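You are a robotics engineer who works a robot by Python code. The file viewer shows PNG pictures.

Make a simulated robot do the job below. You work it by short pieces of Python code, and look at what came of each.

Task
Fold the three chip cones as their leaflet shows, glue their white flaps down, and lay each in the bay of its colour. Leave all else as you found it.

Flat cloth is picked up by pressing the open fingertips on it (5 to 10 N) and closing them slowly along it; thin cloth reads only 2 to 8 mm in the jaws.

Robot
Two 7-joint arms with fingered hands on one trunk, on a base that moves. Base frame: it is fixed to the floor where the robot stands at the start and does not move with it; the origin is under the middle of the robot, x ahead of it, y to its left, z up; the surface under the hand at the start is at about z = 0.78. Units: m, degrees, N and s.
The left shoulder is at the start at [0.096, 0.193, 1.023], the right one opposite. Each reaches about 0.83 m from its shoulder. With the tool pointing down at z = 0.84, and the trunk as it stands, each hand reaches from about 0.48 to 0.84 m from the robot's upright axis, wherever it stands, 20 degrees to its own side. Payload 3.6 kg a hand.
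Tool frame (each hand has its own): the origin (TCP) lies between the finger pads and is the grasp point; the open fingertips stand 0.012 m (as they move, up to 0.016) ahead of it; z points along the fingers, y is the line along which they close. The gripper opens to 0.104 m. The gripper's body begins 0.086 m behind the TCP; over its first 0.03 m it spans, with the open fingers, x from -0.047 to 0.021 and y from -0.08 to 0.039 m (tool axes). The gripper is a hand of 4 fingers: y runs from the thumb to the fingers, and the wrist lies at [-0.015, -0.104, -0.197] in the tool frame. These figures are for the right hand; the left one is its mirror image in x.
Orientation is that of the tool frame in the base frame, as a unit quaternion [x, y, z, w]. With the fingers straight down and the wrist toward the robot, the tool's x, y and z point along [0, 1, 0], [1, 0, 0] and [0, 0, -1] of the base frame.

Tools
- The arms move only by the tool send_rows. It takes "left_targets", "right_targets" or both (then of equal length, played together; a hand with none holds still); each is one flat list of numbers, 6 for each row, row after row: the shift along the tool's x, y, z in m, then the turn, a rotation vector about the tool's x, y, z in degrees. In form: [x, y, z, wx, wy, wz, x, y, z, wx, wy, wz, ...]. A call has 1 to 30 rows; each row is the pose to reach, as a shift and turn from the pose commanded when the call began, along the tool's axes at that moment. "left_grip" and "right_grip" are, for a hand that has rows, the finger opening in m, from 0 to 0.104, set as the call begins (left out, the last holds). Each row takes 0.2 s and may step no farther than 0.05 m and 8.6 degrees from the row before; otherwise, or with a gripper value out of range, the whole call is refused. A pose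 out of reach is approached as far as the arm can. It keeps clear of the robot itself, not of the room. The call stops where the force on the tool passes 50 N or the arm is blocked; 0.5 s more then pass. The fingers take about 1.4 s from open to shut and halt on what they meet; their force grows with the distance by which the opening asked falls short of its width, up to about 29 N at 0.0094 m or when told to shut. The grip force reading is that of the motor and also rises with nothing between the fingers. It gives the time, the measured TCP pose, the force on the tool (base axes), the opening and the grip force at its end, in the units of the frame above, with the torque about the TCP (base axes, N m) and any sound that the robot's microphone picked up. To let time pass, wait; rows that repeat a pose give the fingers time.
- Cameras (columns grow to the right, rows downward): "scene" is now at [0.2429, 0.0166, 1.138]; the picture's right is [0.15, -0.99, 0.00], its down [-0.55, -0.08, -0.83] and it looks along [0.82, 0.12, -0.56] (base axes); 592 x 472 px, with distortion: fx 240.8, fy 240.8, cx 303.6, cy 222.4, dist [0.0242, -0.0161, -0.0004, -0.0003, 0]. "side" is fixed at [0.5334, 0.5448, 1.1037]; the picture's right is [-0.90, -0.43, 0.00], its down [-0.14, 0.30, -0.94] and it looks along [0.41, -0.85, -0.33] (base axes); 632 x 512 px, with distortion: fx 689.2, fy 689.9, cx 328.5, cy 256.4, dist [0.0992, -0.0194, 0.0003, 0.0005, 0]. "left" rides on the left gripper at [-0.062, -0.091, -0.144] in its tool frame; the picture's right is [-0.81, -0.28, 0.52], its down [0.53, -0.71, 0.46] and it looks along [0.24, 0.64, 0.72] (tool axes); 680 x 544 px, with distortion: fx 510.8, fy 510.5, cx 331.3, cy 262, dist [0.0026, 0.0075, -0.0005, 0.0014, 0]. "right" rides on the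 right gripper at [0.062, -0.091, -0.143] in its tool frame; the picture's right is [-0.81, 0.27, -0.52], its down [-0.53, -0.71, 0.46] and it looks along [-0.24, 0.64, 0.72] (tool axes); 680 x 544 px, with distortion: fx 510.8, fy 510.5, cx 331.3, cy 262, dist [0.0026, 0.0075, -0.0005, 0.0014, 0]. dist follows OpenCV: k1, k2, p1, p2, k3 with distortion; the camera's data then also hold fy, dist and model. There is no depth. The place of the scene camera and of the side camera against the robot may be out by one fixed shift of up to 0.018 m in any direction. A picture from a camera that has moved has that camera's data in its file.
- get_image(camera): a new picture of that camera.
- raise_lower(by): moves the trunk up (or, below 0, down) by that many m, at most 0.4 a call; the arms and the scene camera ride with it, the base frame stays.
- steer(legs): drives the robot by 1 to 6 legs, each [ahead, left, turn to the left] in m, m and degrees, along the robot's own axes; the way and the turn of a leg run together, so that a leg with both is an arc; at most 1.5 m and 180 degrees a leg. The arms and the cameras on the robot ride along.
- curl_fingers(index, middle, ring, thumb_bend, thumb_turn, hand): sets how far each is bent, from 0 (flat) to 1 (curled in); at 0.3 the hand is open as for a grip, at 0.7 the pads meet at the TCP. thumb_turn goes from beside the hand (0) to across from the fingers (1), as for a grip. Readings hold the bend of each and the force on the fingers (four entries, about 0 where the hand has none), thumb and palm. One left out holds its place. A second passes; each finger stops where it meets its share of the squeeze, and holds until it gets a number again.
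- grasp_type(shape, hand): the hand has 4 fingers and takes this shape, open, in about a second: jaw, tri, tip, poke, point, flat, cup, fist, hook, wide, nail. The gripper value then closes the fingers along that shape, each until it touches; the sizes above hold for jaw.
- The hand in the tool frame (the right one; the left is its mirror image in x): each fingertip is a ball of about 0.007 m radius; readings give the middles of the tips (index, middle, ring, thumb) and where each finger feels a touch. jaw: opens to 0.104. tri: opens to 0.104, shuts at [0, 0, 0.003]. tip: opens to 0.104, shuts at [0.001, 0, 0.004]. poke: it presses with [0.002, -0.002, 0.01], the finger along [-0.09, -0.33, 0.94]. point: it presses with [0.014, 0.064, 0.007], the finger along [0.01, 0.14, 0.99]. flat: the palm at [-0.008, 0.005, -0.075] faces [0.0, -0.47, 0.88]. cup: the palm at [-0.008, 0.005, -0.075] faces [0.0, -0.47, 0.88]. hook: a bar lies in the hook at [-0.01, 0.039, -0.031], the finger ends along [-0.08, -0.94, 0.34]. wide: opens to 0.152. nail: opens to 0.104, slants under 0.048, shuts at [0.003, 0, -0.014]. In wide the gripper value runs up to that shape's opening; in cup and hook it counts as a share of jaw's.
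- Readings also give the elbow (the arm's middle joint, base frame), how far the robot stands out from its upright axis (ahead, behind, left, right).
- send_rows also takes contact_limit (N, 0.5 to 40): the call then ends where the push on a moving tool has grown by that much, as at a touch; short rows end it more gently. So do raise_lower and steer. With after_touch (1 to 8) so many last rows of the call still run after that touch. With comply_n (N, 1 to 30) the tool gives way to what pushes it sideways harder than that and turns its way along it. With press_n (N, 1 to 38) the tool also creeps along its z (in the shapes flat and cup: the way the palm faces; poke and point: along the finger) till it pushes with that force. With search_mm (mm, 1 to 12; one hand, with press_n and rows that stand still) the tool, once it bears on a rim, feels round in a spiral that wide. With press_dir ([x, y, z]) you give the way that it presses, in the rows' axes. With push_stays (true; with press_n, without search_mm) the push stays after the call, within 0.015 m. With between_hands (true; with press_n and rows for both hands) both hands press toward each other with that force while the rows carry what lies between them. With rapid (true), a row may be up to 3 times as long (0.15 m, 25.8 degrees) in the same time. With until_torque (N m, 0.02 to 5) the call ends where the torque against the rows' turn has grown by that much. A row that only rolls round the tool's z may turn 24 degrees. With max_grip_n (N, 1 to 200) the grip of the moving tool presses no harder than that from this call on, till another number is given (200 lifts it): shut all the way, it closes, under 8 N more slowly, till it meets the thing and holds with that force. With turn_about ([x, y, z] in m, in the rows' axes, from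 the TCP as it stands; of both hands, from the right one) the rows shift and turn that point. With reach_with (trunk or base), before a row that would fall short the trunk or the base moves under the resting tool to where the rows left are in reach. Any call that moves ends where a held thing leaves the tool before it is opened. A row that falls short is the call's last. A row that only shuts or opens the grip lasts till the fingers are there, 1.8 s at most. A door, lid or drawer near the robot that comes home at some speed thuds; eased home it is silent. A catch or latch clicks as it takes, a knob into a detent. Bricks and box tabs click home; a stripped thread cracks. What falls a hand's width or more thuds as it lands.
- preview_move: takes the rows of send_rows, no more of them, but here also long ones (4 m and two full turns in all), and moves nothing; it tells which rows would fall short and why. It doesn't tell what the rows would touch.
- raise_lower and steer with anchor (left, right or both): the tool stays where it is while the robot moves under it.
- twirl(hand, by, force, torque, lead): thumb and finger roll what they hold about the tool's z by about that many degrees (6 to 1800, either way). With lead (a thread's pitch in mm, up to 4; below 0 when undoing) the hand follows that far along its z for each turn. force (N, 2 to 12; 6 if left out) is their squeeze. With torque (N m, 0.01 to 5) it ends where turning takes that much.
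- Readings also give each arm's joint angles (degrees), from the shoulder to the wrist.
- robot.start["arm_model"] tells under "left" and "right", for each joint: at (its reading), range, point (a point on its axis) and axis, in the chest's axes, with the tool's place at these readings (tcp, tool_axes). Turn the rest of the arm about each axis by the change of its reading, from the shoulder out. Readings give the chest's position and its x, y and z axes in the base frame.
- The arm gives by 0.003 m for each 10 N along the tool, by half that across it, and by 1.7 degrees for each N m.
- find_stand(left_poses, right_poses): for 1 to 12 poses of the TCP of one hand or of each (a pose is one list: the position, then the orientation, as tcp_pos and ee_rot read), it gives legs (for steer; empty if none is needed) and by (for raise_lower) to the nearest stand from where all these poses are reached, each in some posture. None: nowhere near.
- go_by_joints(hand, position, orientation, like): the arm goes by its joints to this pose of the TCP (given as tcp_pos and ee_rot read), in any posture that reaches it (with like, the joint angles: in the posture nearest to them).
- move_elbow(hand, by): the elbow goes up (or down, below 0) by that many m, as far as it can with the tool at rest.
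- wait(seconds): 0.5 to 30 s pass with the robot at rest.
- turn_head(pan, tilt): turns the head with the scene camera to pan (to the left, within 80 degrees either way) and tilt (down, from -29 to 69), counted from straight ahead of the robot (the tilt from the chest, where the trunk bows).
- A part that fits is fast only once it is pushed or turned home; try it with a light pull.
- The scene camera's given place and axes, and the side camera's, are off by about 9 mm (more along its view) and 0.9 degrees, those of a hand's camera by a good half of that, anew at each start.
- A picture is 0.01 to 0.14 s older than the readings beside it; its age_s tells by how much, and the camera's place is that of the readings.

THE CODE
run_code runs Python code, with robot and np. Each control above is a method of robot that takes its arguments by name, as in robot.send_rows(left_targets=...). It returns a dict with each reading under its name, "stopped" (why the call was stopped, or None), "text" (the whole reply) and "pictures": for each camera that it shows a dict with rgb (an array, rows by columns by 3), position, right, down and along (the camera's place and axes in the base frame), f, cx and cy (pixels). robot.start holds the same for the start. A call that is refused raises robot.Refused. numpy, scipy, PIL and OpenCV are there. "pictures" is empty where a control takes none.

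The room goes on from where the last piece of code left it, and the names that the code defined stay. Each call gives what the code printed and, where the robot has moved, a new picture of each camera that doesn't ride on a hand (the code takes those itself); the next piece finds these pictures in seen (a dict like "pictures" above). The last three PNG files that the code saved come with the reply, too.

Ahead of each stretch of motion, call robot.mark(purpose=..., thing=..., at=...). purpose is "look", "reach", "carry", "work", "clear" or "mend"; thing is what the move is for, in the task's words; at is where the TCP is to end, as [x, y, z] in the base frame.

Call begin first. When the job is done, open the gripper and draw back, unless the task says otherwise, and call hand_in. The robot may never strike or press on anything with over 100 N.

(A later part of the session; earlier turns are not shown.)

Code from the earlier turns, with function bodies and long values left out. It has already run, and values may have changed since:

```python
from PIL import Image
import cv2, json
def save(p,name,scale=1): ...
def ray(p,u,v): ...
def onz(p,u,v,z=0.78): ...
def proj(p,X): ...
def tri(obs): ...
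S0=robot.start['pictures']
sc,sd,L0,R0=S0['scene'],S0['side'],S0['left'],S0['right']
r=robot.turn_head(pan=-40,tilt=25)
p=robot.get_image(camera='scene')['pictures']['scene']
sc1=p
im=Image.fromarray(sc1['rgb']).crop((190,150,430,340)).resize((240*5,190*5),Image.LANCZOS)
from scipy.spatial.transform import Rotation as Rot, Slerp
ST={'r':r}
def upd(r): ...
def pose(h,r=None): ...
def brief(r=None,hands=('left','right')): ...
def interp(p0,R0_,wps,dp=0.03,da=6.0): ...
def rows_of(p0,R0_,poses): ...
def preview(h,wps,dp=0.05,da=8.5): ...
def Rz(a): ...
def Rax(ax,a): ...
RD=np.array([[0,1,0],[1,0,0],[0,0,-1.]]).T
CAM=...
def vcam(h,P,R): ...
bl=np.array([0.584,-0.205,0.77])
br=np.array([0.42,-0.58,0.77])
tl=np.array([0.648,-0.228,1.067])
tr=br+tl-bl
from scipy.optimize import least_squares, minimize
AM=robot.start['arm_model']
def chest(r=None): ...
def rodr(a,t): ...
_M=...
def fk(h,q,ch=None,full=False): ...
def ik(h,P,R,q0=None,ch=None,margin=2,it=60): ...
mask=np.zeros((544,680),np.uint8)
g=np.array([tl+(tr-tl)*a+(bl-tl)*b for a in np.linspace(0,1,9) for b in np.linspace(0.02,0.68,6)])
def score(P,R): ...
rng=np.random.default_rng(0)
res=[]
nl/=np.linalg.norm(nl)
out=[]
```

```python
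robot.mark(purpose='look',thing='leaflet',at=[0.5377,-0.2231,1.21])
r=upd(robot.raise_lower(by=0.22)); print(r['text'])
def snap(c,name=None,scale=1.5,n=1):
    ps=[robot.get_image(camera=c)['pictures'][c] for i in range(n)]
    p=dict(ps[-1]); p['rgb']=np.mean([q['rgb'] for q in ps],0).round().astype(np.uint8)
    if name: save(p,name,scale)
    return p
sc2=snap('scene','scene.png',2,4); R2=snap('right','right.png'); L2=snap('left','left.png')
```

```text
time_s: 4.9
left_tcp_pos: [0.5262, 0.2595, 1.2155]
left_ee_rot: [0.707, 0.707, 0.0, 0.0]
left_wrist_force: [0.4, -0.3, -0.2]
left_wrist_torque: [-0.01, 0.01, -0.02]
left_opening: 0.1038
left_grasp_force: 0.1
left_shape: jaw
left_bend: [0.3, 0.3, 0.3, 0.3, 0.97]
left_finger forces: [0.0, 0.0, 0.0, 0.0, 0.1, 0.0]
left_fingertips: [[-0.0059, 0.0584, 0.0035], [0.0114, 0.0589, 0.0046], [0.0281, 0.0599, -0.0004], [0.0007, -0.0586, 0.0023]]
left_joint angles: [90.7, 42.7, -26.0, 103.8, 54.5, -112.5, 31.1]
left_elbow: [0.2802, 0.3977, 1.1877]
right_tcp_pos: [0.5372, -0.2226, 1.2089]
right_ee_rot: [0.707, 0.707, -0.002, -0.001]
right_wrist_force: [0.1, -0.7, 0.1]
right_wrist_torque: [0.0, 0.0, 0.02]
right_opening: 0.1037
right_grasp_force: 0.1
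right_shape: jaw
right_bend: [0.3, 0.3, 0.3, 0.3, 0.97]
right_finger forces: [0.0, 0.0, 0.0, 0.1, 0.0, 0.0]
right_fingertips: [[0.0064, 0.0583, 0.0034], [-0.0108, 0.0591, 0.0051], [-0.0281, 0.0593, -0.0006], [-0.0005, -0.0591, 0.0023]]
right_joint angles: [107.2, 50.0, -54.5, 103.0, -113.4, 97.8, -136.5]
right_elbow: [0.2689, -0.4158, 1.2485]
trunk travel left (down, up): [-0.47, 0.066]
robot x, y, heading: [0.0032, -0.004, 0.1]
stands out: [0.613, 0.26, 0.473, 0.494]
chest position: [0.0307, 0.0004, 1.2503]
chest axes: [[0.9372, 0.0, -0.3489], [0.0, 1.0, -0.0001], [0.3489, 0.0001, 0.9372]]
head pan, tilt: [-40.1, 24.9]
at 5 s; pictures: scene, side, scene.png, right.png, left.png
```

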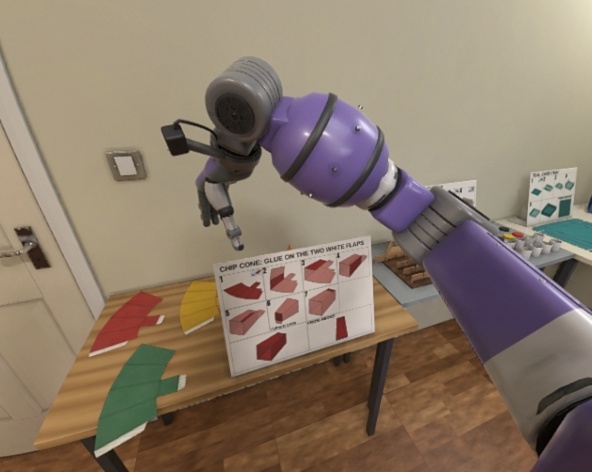

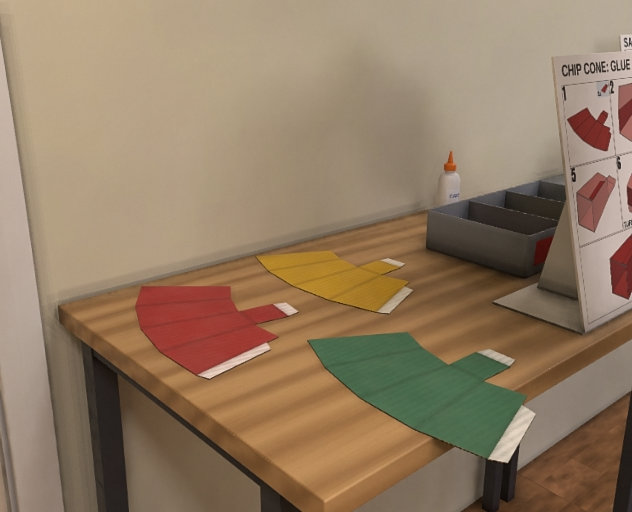

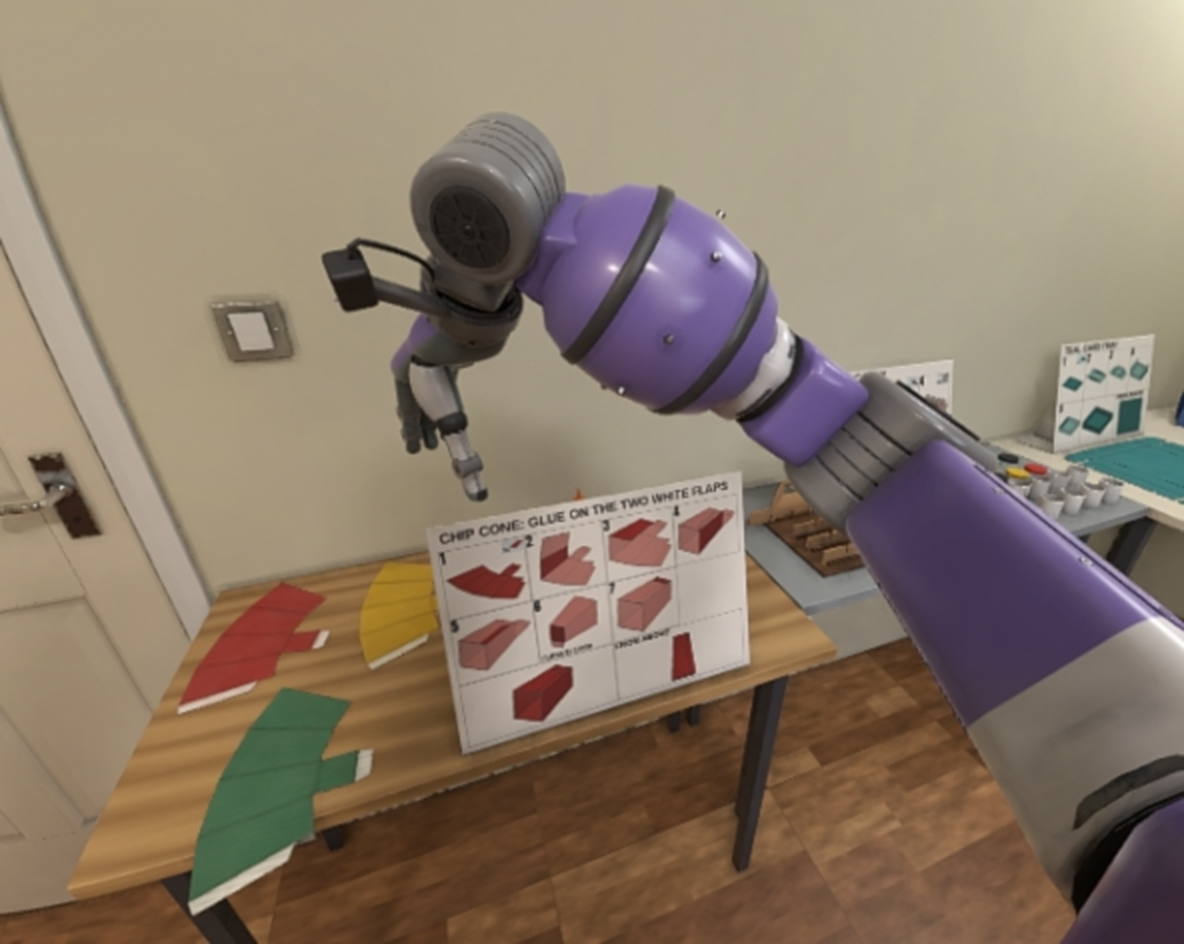

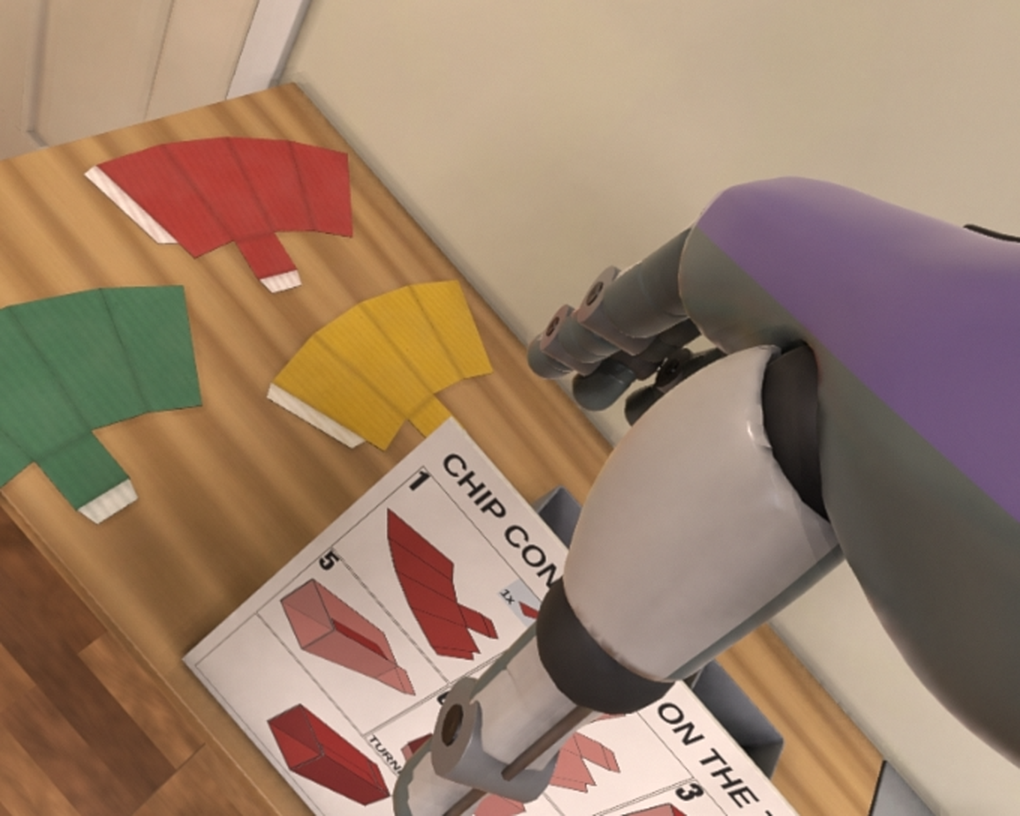

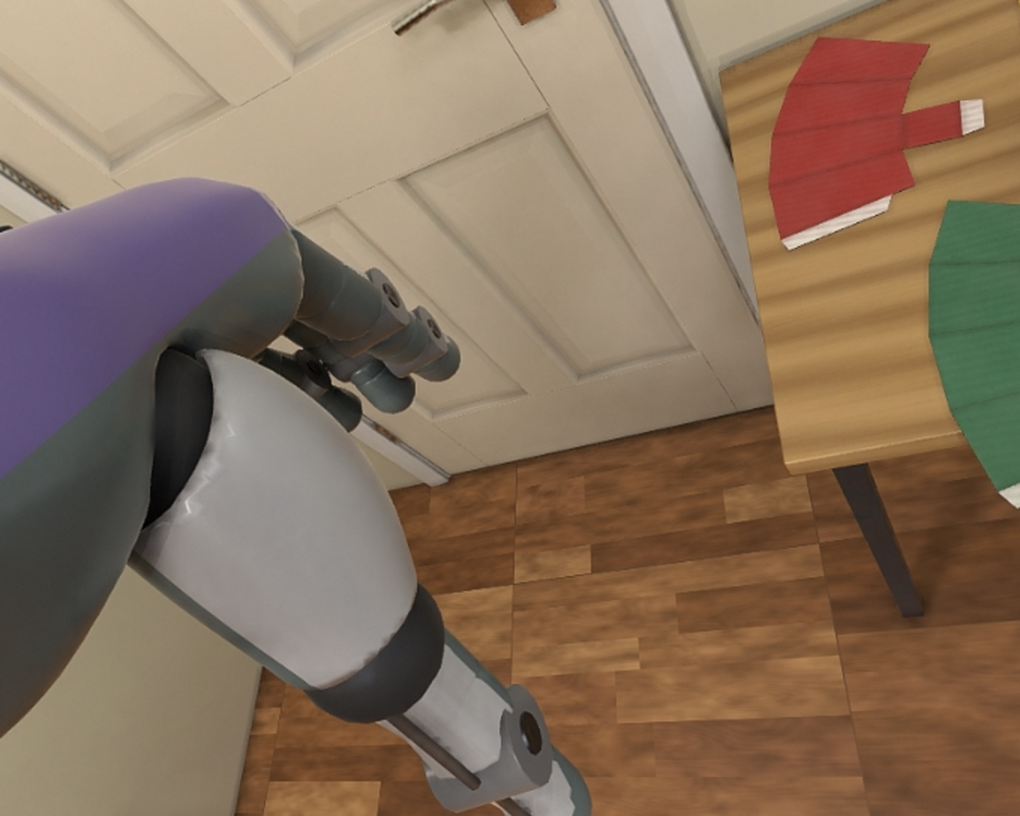

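```python
sc2=snap('scene',None,2,12); sd=snap('side',None,1,8); R2=snap('right',None,1,4); L2=snap('left',None,1,4)
src=np.float32([[213,264],[370,236],[375,332],[231,377]])
H=cv2.getPerspectiveTransform(src,np.float32([[0,0],[1400,0],[1400,1030],[0,1030]]))
w=cv2.warpPerspective(sc2['rgb'],H,(1400,1030),flags=cv2.INTER_LANCZOS4)
Image.fromarray(w).save('a.png')
def ortho(p,o,ex,ey,W,Hh,res=0.0005):
    # picture of plane o + ex*u + ey*v (u right, v down)
    u,v=np.meshgrid(np.arange(int(W/res))*res,np.arange(int(Hh/res))*res)
    X=o+u[...,None]*ex+v[...,None]*ey
    uv=proj(p,X.reshape(-1,3)).reshape(u.shape+(2,)).astype(np.float32)
    bad=((X-p['position'])@p['along'])<0.02; uv[bad]=-100
    return cv2.remap(p['rgb'].astype(np.uint8),uv[...,0],uv[...,1],cv2.INTER_CUBIC)
for nm,c in (('b',R2),('c',sd)):
    Image.fromarray(ortho(c,np.array([1.2,0.25,0.77]),np.array([0,-1,0]),np.array([-1,0,0]),0.8,0.7,0.0006)).save(nm+'.png')
```

```text
at 5 s; pictures: a.png, b.png, c.png
```

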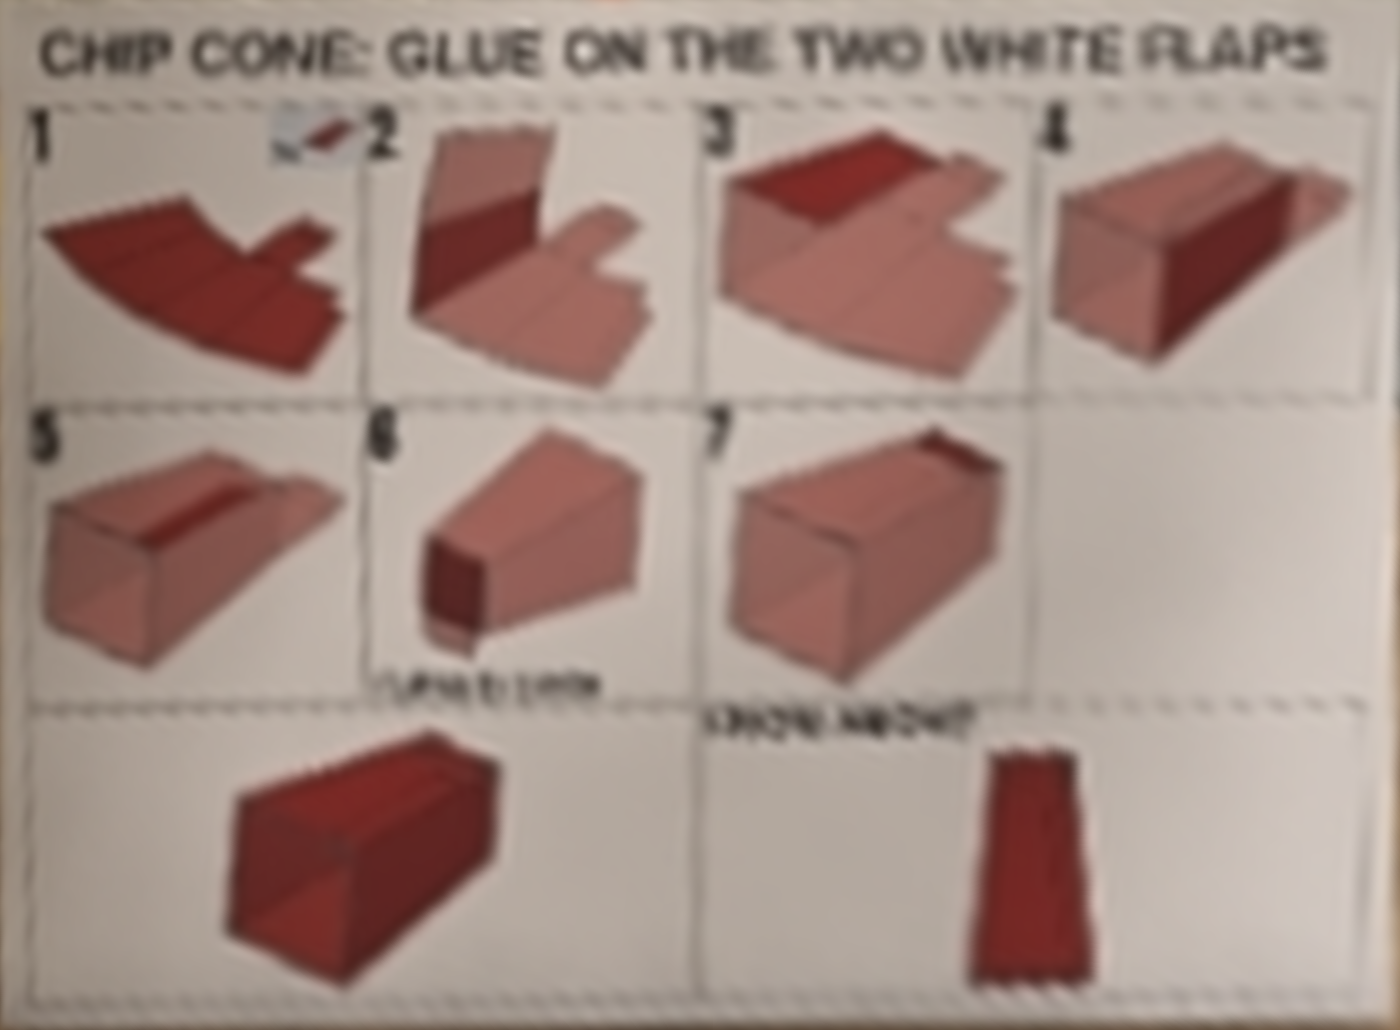

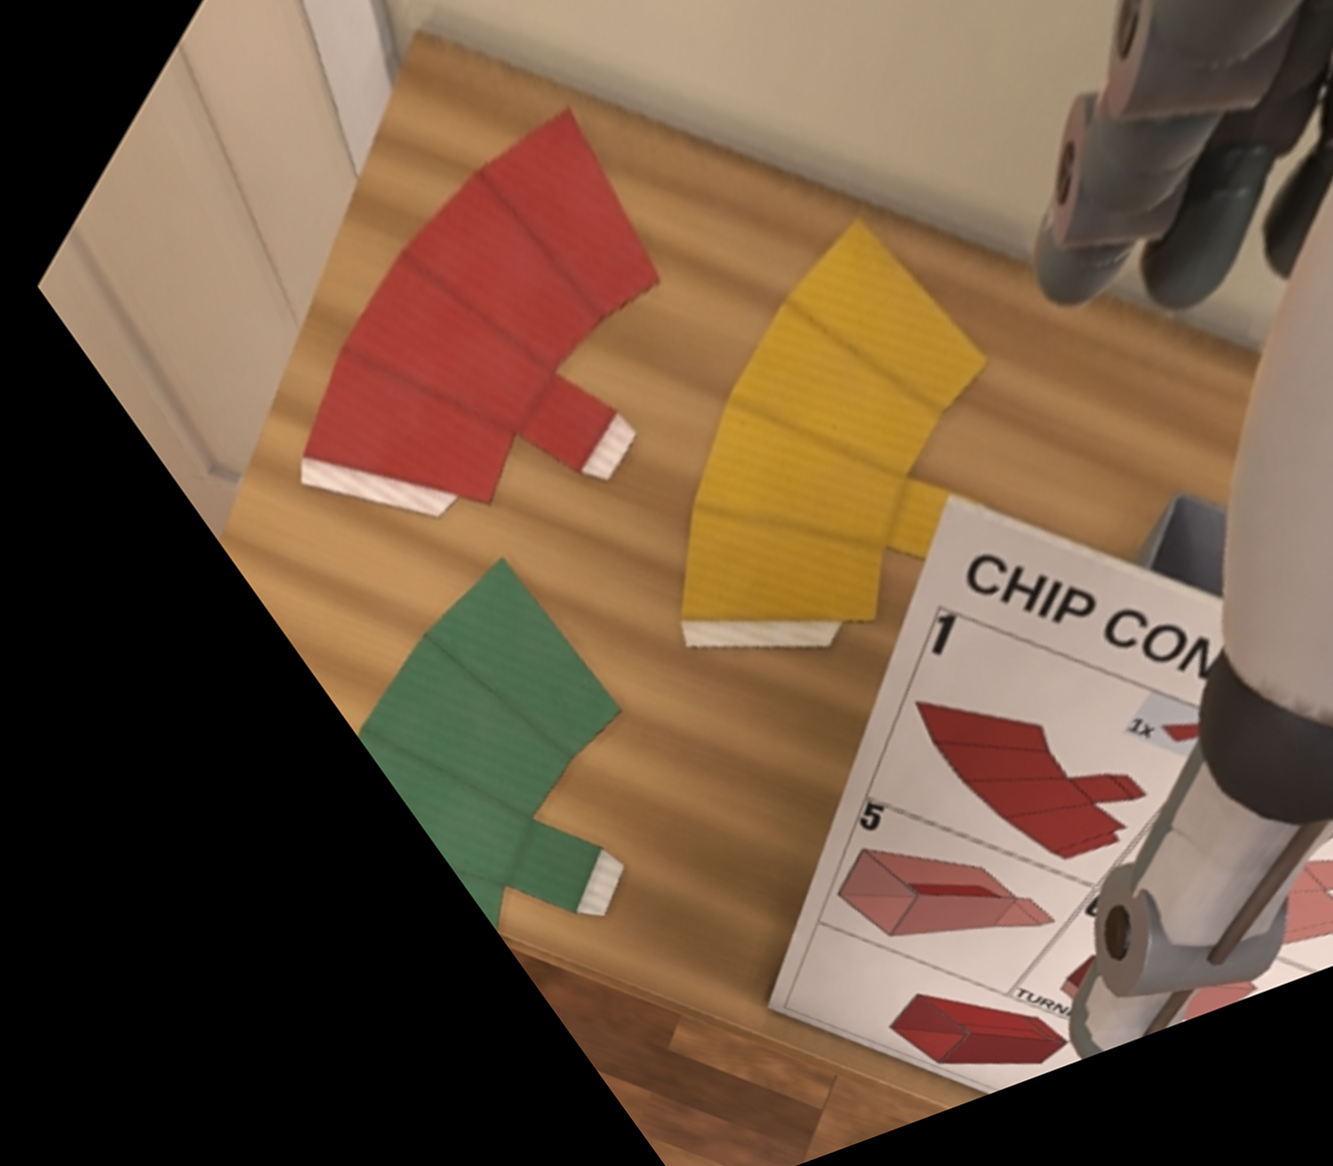

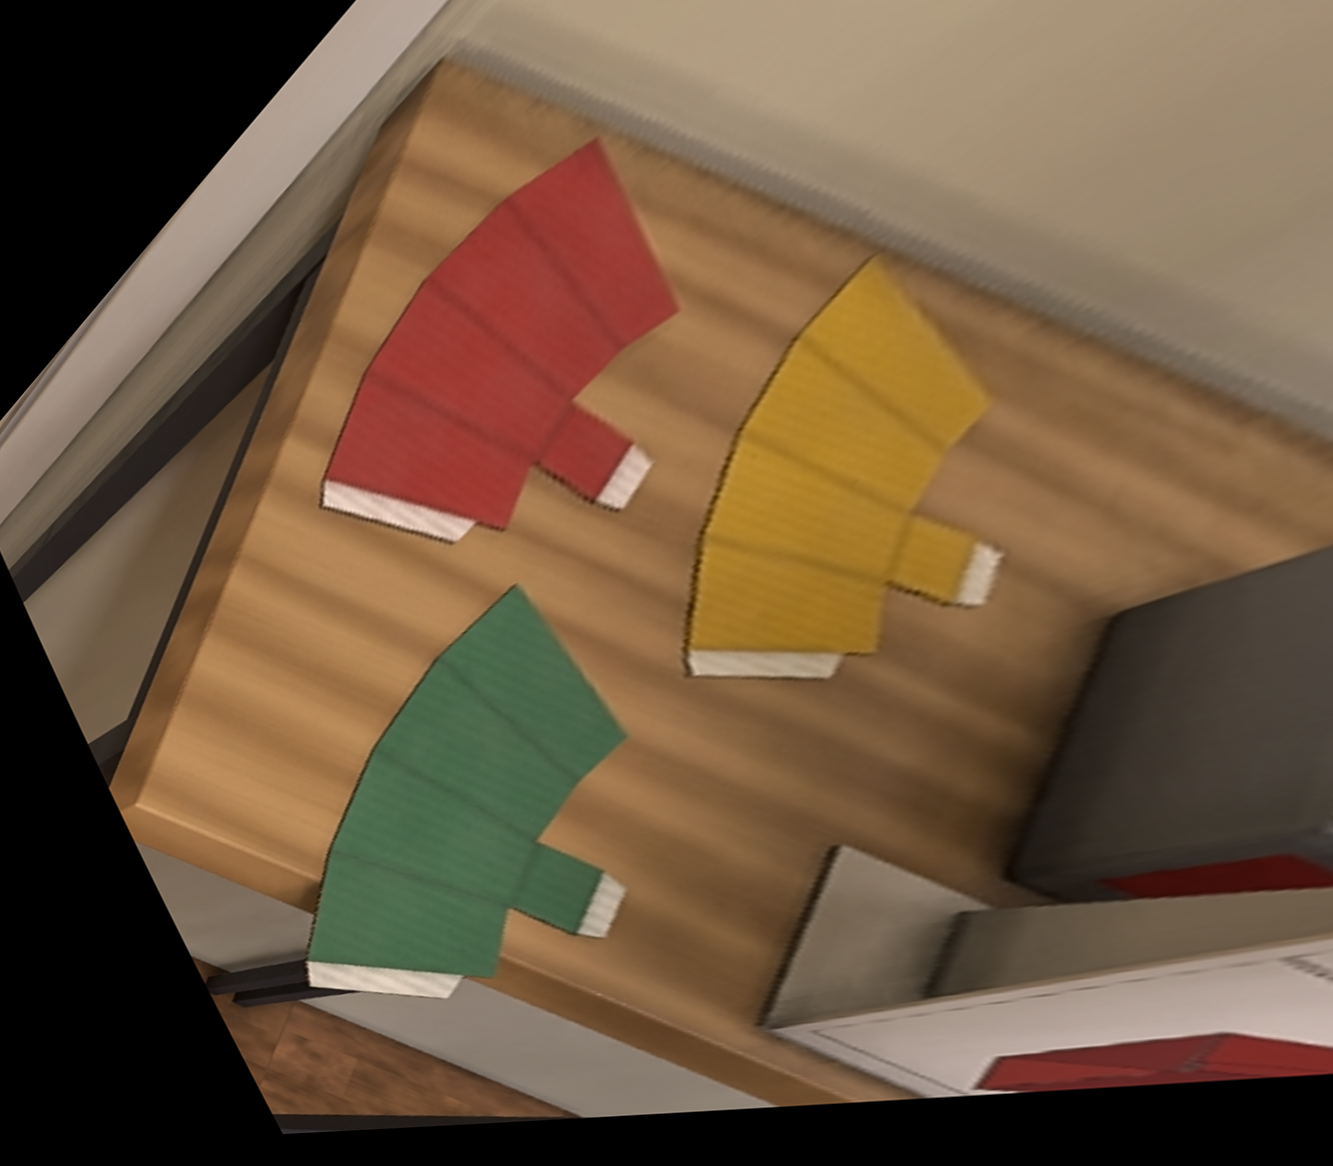

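```python
from scipy.ndimage import map_coordinates, gaussian_filter
def flat(G):
    W,w,Hh,El,tw,tc,fw,Lf,fc0,fc1=G
    ap=np.array([Hh*W/(W-w),0]); be=2*np.arctan((W-w)/2/Hh)
    def ro(p,k):
        c,s=np.cos(-k*be),np.sin(-k*be); return (np.array(p)-ap)@np.array([[c,s],[-s,c]])+ap
    B=np.array([[0,-W/2],[Hh,-w/2],[Hh,w/2],[0,W/2]])
    P=dict(B=B,C=ro(B,1),D=ro(B,2),A=ro(B,-1))
    a0,a1=P['A'][0],P['A'][1]; d=(a1-a0)/np.linalg.norm(a1-a0); n=np.array([d[1],-d[0]])
    P['F']=np.array([a0+d*fc0+n*fw,a0+d*(Lf-fc1)+n*fw,a0+d*Lf,a0])
    P['E']=np.array([[Hh,-w/2],[Hh+El,-w/2],[Hh+El,w/2],[Hh,w/2]])
    P['T']=np.array([[Hh+El,-w/2],[Hh+El+tw,-w/2+tc],[Hh+El+tw,w/2-tc],[Hh+El,w/2]])
    return P
def outline(G):
    P=flat(G)
    o=[P['F'][3],P['F'][0],P['F'][1],P['F'][2],P['A'][1],P['B'][1],P['E'][1],P['T'][1],P['T'][2],P['E'][2],P['B'][2],P['C'][2],P['D'][2],P['D'][3],P['C'][3],P['B'][3],P['B'][0]]
    E=[(o[i],o[(i+1)%len(o)]) for i in range(len(o))]
    E+=[(P['F'][3],P['F'][2]),(P['E'][1],P['E'][2])]
    return E
G0=np.array([0.0667,0.043,0.1125,0.044,0.015,0.005,0.015,0.093,0.002,0.010])
def o2w(u,v): return np.array([1.2-v*0.0006,0.25-u*0.0006])
def initpose(wide,nar):
    a=o2w(*wide);b=o2w(*nar);d=b-a; return [a[0],a[1],np.arctan2(d[1],d[0])]
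BP={'green':initpose((352,800),(524,875)),'red':initpose((396,328),(556,433)),'yellow':initpose((720,483),(900,548))}
def b2w(bp,p,z):
    c,s=np.cos(bp[2]),np.sin(bp[2]); p=np.atleast_2d(p)
    return np.c_[bp[0]+c*p[:,0]-s*p[:,1],bp[1]+s*p[:,0]+c*p[:,1],np.full(len(p),z)]
def adj(p,d):
    # d: shift(3) and turn(3) in the camera's own axes
    Rc=np.array([p['right'],p['down'],p['along']]).T
    U,_,Vt=np.linalg.svd(Rc);Rc=U@Vt
    q=dict(p); Rn=Rc@Rot.from_rotvec(d[3:]).as_matrix()
    q.update(position=np.array(p['position'])+Rc@d[:3],right=Rn[:,0],down=Rn[:,1],along=Rn[:,2]); return q
def draw(p,segs,name=None,scale=2,col=(0,255,255),crop=None,im=None):
    if im is None: im=cv2.resize(p['rgb'].astype(np.uint8),None,fx=scale,fy=scale,interpolation=cv2.INTER_CUBIC)
    for a,b in segs:
        X=np.array([a,b])
        if ((X-p['position'])@p['along']).min()<0.02: continue
        uv=(proj(p,X)+0.5)*scale-0.5
        if abs(uv).max()>20000: continue
        cv2.line(im,tuple((uv[0]*16).astype(int).tolist()),tuple((uv[1]*16).astype(int).tolist()),col,1,cv2.LINE_AA,4)
    o=im
    if crop: o=im[int(crop[1]*scale):int(crop[3]*scale),int(crop[0]*scale):int(crop[2]*scale)]
    if name: Image.fromarray(o).save(name)
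    return im
views=[('side',sd),('right',R2),('right',R0),('left',L2),('left',L0),('scene',sc),('scene',sc1),('scene',sc2)]
def blankmask(p):
    hsv=cv2.cvtColor(p['rgb'].astype(np.uint8),cv2.COLOR_RGB2HSV).astype(int); h,s,v=hsv[...,0],hsv[...,1],hsv[...,2]
    return dict(green=(h>45)&(h<90)&(s>60),red=((h<5)|(h>172))&(s>140),yellow=(h>=19)&(h<30)&(s>175))
for n,p in views:
    M=blankmask(p); o={}
    for k,m in M.items():
        nl_,lab,stt,cen=cv2.connectedComponentsWithStats(m.astype(np.uint8))
        c=proj(p,b2w(BP[k],[0.06,0.02],0.77))[0]
        if nl_>1:
            j=1+np.argmin(np.linalg.norm(cen[1:]-c,axis=1)+1e4*(stt[1:,4]<150)); o[k]=(c.round().tolist(),cen[j].round().tolist(),int(stt[j,4]))
    print(n,o)
```

```text
side {'green': ([415.0, 381.0], [425.0, 388.0], 13939), 'red': ([197.0, 321.0], [200.0, 324.0], 8187), 'yellow': ([331.0, 276.0], [336.0, 278.0], 4735)}
right {'green': ([25.0, 262.0], [58.0, 252.0], 13511), 'red': ([165.0, 137.0], [159.0, 129.0], 9615), 'yellow': ([259.0, 247.0], [259.0, 240.0], 9361)}
right {'green': ([47.0, 137.0], [81.0, 131.0], 23833), 'red': ([218.0, 17.0], [224.0, 24.0], 6808), 'yellow': ([339.0, 157.0], [335.0, 148.0], 12042)}
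left {'green': ([707.0, 218.0], [653.0, 219.0], 9262), 'red': ([579.0, 82.0], [565.0, 87.0], 10379), 'yellow': ([770.0, 12.0], [207.0, 246.0], 1)}
left {'green': ([714.0, 66.0], [643.0, 91.0], 14130), 'red': ([548.0, -63.0], [492.0, 10.0], 1075)}
scene {'green': ([348.0, 242.0], [347.0, 249.0], 2873), 'red': ([355.0, 192.0], [352.0, 194.0], 961), 'yellow': ([423.0, 208.0], [424.0, 211.0], 1483)}
scene {'green': ([120.0, 328.0], [101.0, 349.0], 6299), 'red': ([119.0, 262.0], [103.0, 273.0], 1951), 'yellow': ([201.0, 250.0], [192.0, 257.0], 1431)}
scene {'green': ([146.0, 377.0], [135.0, 394.0], 4284), 'red': ([138.0, 311.0], [127.0, 321.0], 1709), 'yellow': ([206.0, 297.0], [198.0, 304.0], 1306)}
at 5 s; pictures: none, as the robot has not moved
```

```python
def edge_search(img,uv,nrm,rng_=4):
    s=np.arange(-rng_,rng_+0.01,0.25)
    pts=uv[None]+s[:,None]*nrm[None]
    if pts.min()<1 or pts[:,0].max()>img.shape[1]-2 or pts[:,1].max()>img.shape[0]-2: return None
    pr=np.stack([map_coordinates(img[...,c],[pts[:,1],pts[:,0]],order=1) for c in range(img.shape[2])],1)
    g=np.linalg.norm(pr[4:]-pr[:-4],axis=1); k=np.argmax(g)
    if k==0 or k==len(g)-1 or g[k]<5: return None
    lo=max(0,k-3);hi=min(len(g),k+4); w=np.clip(g[lo:hi]-0.6*g[k],0,None)
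    return uv+nrm*(s[2:-2][lo:hi]@w/w.sum())
def labimg(p):
    l=cv2.cvtColor(p['rgb'].astype(np.float32)/255,cv2.COLOR_RGB2Lab); l[...,0]*=0.5; return l
def collect(p,img,bp,G,z,rg):
    ob=[]
    for i,(a,b) in enumerate(outline(G)):
        A,B_=proj(p,b2w(bp,[a,b],z)); Ln=np.linalg.norm(B_-A)
        if Ln<7: continue
        t=(B_-A)/Ln; n=np.array([t[1],-t[0]])
        for s in np.linspace(0.2,0.8,int(np.clip(Ln/6,2,8))):
            e=edge_search(img,proj(p,b2w(bp,a+(b-a)*s,z))[0],n,rg)
            if e is not None: ob.append((i,e[0],e[1]))
    return np.array(ob)
def und(p,uv):
    K=np.array([[p['f'],0,p['cx']],[0,p['fy'],p['cy']],[0,0,1]])
    return cv2.undistortPoints(np.array(uv,float).reshape(-1,1,2),K,np.array(p['dist'],float))[:,0]
def lres(p,X0,X1,nuv):
    Rc=np.array([p['right'],p['down'],p['along']])
    l=np.cross((X0-p['position'])@Rc.T,(X1-p['position'])@Rc.T)
    return p['f']*(l[:,0]*nuv[:,0]+l[:,1]*nuv[:,1]+l[:,2])/np.hypot(l[:,0],l[:,1])
def eres(p,bp,E,z,idx,nuv):
    return lres(p,b2w(bp,E[idx,0],z),b2w(bp,E[idx,1],z),nuv)
use=[(0,'green'),(0,'red'),(0,'yellow'),(1,'green'),(1,'red'),(1,'yellow'),(2,'green'),(2,'red'),(2,'yellow'),(3,'red'),(3,'green'),(4,'green'),(5,'green'),(5,'red'),(5,'yellow'),(6,'green'),(6,'red'),(7,'green'),(7,'red')]
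OBS=[];ims={}
E0=np.array(outline(G0))
for vi,k in use:
    n,p=views[vi]; img=labimg(p); bp=np.array(BP[k]); m=blankmask(p)[k]
    # coarse: best overlap of coloured panels
    P=flat(G0); pts=np.array([P[q][0]*(1-a)*(1-b)+P[q][1]*a*(1-b)+P[q][2]*a*b+P[q][3]*(1-a)*b for q in 'ABCDE' for a in (0.04,0.3,0.7,0.96) for b in (0.05,0.5,0.95)])
    outs=np.array([(a+b)/2+0.004*np.array([(b-a)[1],-(b-a)[0]])/np.linalg.norm(b-a) for a,b in E0[4:17]])
    best=None
    for dx in np.arange(-0.04,0.041,0.003):
        for dy in np.arange(-0.04,0.041,0.003):
            q=bp+[dx,dy,0]; uv=proj(p,b2w(q,np.r_[pts,outs],0.77)).round().astype(int)
            ok=(uv[:,0]>=0)&(uv[:,0]<m.shape[1])&(uv[:,1]>=0)&(uv[:,1]<m.shape[0]); v=np.zeros(len(uv)); v[ok]=m[uv[ok,1],uv[ok,0]]*2.-1
            s=v[:len(pts)].sum()-2*v[len(pts):].sum()
            if best is None or s>best[0]: best=(s,q)
    q=np.r_[best[1],0.77]
    for rg in (6,4,3,3):
        ob=collect(p,img,q[:3],G0,q[3],rg if n!='scene' else 3); nuv=und(p,ob[:,1:]); idx=ob[:,0].astype(int)
        sol=least_squares(lambda x:np.r_[eres(p,x[:3],E0,x[3],idx,nuv),(x[3]-0.77)/0.01],q,loss='soft_l1',f_scale=0.5,x_scale=[.001,.001,.01,.001]); q=sol.x
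    rr=eres(p,q[:3],E0,q[3],idx,nuv); keep=abs(rr)<2
    OBS.append((vi,k,idx[keep],nuv[keep])); print(n,vi,k,q,keep.sum(),len(rr),np.median(abs(rr)).round(2))
    ims[vi]=draw(p,[(b2w(q,a,q[3])[0],b2w(q,b,q[3])[0]) for a,b in E0],im=ims.get(vi))
Image.fromarray(ims[0]).save('a.png');Image.fromarray(ims[2]).save('b.png')
```

```text
side 0 green [ 0.7196  0.0407 -1.972   0.7703] 98 98 0.23
side 0 red [ 0.998   0.0208 -2.1432  0.7739] 73 74 0.19
side 0 yellow [ 0.9088 -0.1852 -1.8994  0.7687] 68 68 0.15
right 1 green [ 0.7232  0.0422 -1.9342  0.7816] 69 69 0.43
right 1 red [ 1.0063  0.0243 -2.1186  0.7829] 87 89 0.29
right 1 yellow [ 0.9173 -0.1754 -1.8779  0.7825] 72 73 0.27
right 2 green [ 0.7211  0.0436 -1.9382  0.7815] 81 83 0.57
right 2 red [ 1.0083  0.0264 -2.1142  0.7776] 58 58 0.26
right 2 yellow [ 0.9139 -0.1734 -1.8788  0.783 ] 72 73 0.24
left 3 red [ 1.0001  0.0418 -2.1345  0.7889] 80 83 0.36
left 3 green [ 0.7295  0.057  -1.956   0.7725] 35 35 0.1
left 4 green [ 0.7269  0.0556 -1.9618  0.7764] 31 31 0.13
scene 5 green [ 0.6986  0.0457 -1.9484  0.7771] 54 55 0.18
scene 5 red [ 0.9825  0.0284 -2.1214  0.7753] 28 28 0.15
scene 5 yellow [ 0.8881 -0.171  -1.878   0.7798] 39 39 0.14
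scene 6 green [ 0.7077  0.0634 -1.957   0.7699] 77 78 0.23
scene 6 red [ 0.9916  0.0459 -2.1263  0.7665] 52 53 0.17
scene 7 green [ 0.7064  0.063  -1.9533  0.7696] 61 61 0.2
scene 7 red [ 0.9895  0.0452 -2.1256  0.7667] 44 44 0.15
at 5 s; pictures: a.png, b.png
```

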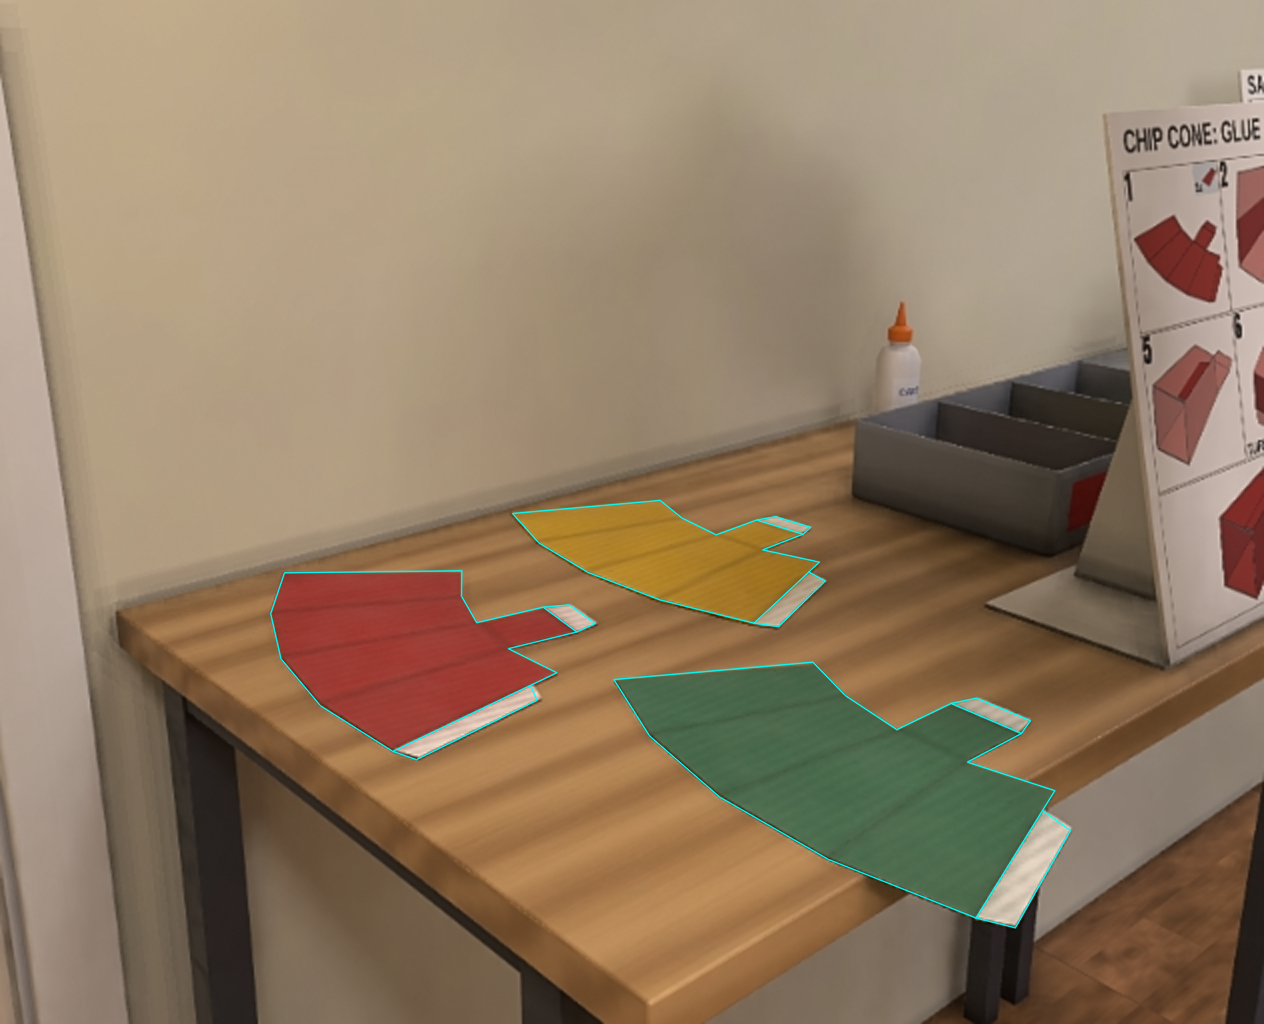

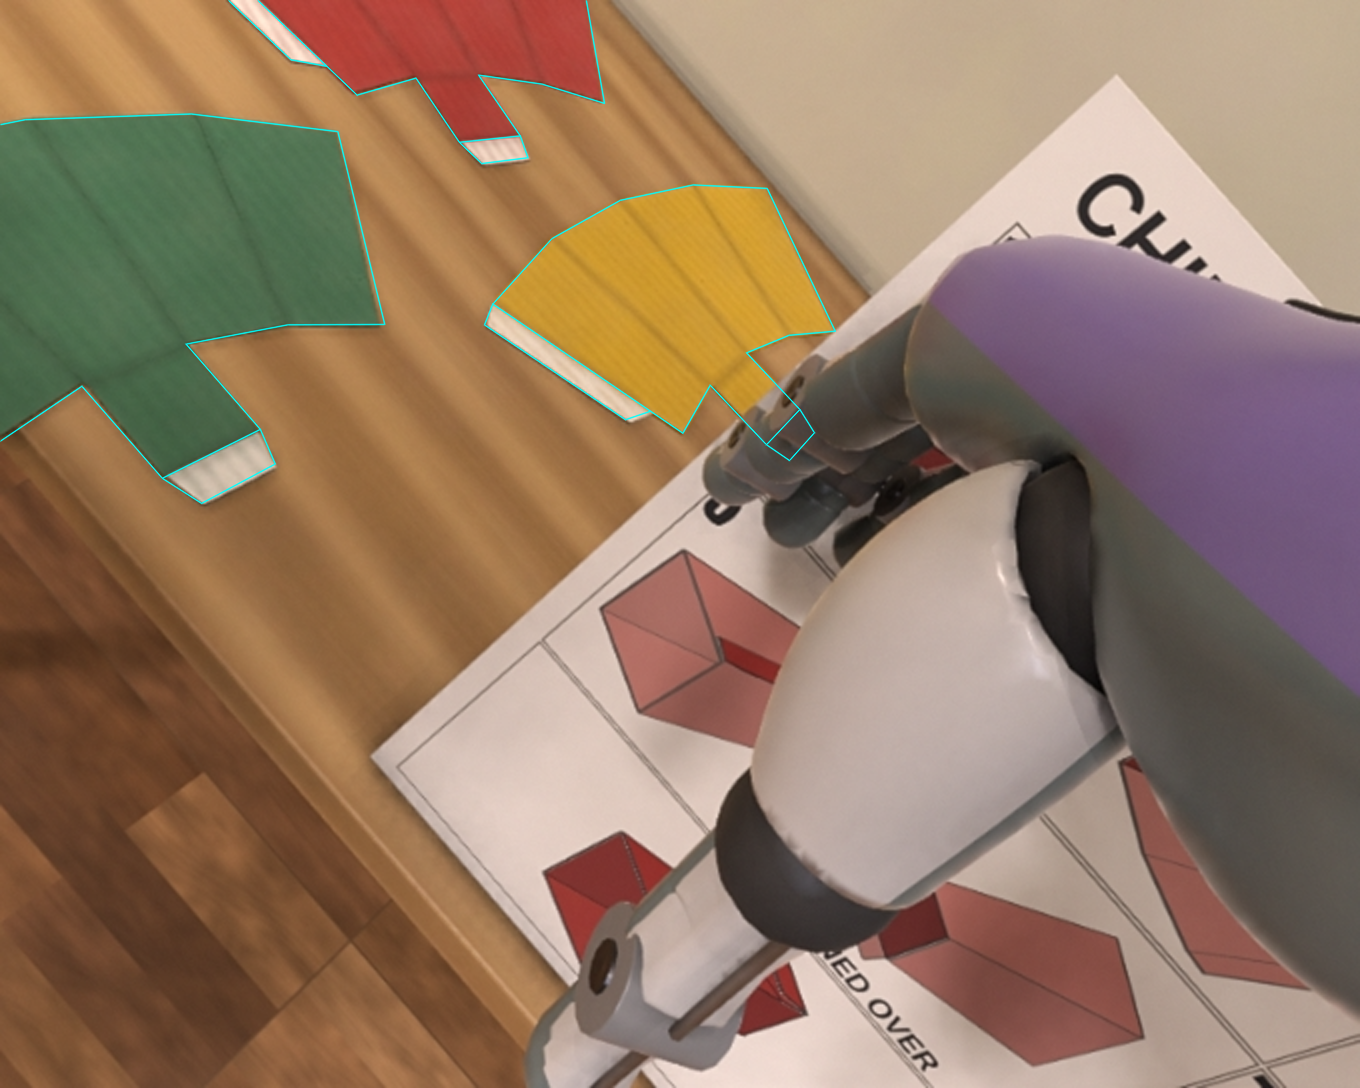

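```python
CN=['side','right','left','scene']; KN=['green','red','yellow']
def unpack(x):
    return x[:10],x[10],{k:x[11+3*i:14+3*i] for i,k in enumerate(KN)},{c:x[20+6*i:26+6*i] for i,c in enumerate(CN)}
sig={'side':(0.012,0.012),'scene':(0.012,0.012),'left':(0.004,0.007),'right':(0.004,0.007)}
def resid(x):
    G,z,bp,D=unpack(x); E=np.array(outline(G)); out=[]
    cams=[adj(p,D[n]) for n,p in views]
    for vi,k,idx,nuv in OBS: out.append(eres(cams[vi],bp[k],E,z,idx,nuv)/1.0)
    for c in CN: out.append(np.r_[D[c][:3]/sig[c][0],D[c][3:]/sig[c][1]])
    return np.concatenate(out)
x0=np.r_[G0,0.78,np.ravel([BP[k] for k in KN]),np.zeros(24)]
sol=least_squares(resid,x0,loss='soft_l1',f_scale=1,x_scale=0.001)
G,zt,BP,DC=unpack(sol.x); print(G,zt,BP,DC,np.median(abs(sol.fun)))
cov=np.linalg.inv(sol.jac.T@sol.jac); print(np.sqrt(np.diag(cov))[:20])
def tips(h,r=None):
    r=r or ST['r'];P,R=pose(h,r); return P+np.array(r[h+'_fingertips'])@R.T
def circles(p,X,im,scale,rad=0.007,col=(0,255,0)):
    for x in np.atleast_2d(X):
        z=(x-p['position'])@p['along']
        if z<0.02: continue
        uv=(proj(p,x)[0]+0.5)*scale-0.5
        if abs(uv).max()<20000: cv2.circle(im,tuple((uv*16).astype(int).tolist()),int(16*scale*p['f']*rad/z),col,1,cv2.LINE_AA,4)
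    return im
def ov(n,p,rd,scale,crop):
    q=adj(p,DC[n]); im=draw(q,[],scale=scale)
    for h in ('left','right'): circles(q,tips(h,rd),im,scale)
    return im[int(crop[1]*scale):int(crop[3]*scale),int(crop[0]*scale):int(crop[2]*scale)]
a=ov('right',R0,robot.start,3,(250,160,480,544)); b=ov('left',L0,robot.start,3,(190,160,420,544))
Image.fromarray(np.hstack([a,b])).save('a.png')
Image.fromarray(ov('side',S0['side'],robot.start,4,(450,80,632,360))).save('b.png')
Image.fromarray(np.hstack([ov('scene',sc,robot.start,5,(90,100,200,280)),ov('scene',sc,robot.start,5,(490,100,592,280)),ov('scene',sc1,robot.start,5,(200,100,290,280))])).save('c.png')
```

```text
[0.0667 0.0425 0.1147 0.0451 0.0163 0.0058 0.015  0.0963 0.0032 0.0091] 0.7761074849541589 {'green': array([ 0.7273,  0.048 , -1.9496]), 'red': array([ 1.0108,  0.0301, -2.1223]), 'yellow': array([ 0.9196, -0.1717, -1.8778])} {'side': array([-0.0065, -0.0048, -0.01  ,  0.0001, -0.0105, -0.0148]), 'right': array([ 0.0026, -0.0002,  0.0015, -0.0005, -0.0094,  0.003 ]), 'left': array([ 0.0032, -0.0079,  0.0014, -0.0061,  0.009 , -0.0051]), 'scene': array([ 0.0056, -0.0147,  0.0195,  0.0028, -0.0038,  0.0069])} 0.1711652913130283
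[0.0002 0.0002 0.0003 0.0002 0.0003 0.0005 0.0002 0.001  0.0005 0.0015 0.0033 0.0016 0.003  0.0047 0.0022 0.0041 0.0049 0.002  0.0038 0.005 ]
at 5 s; pictures: a.png, b.png, c.png
```

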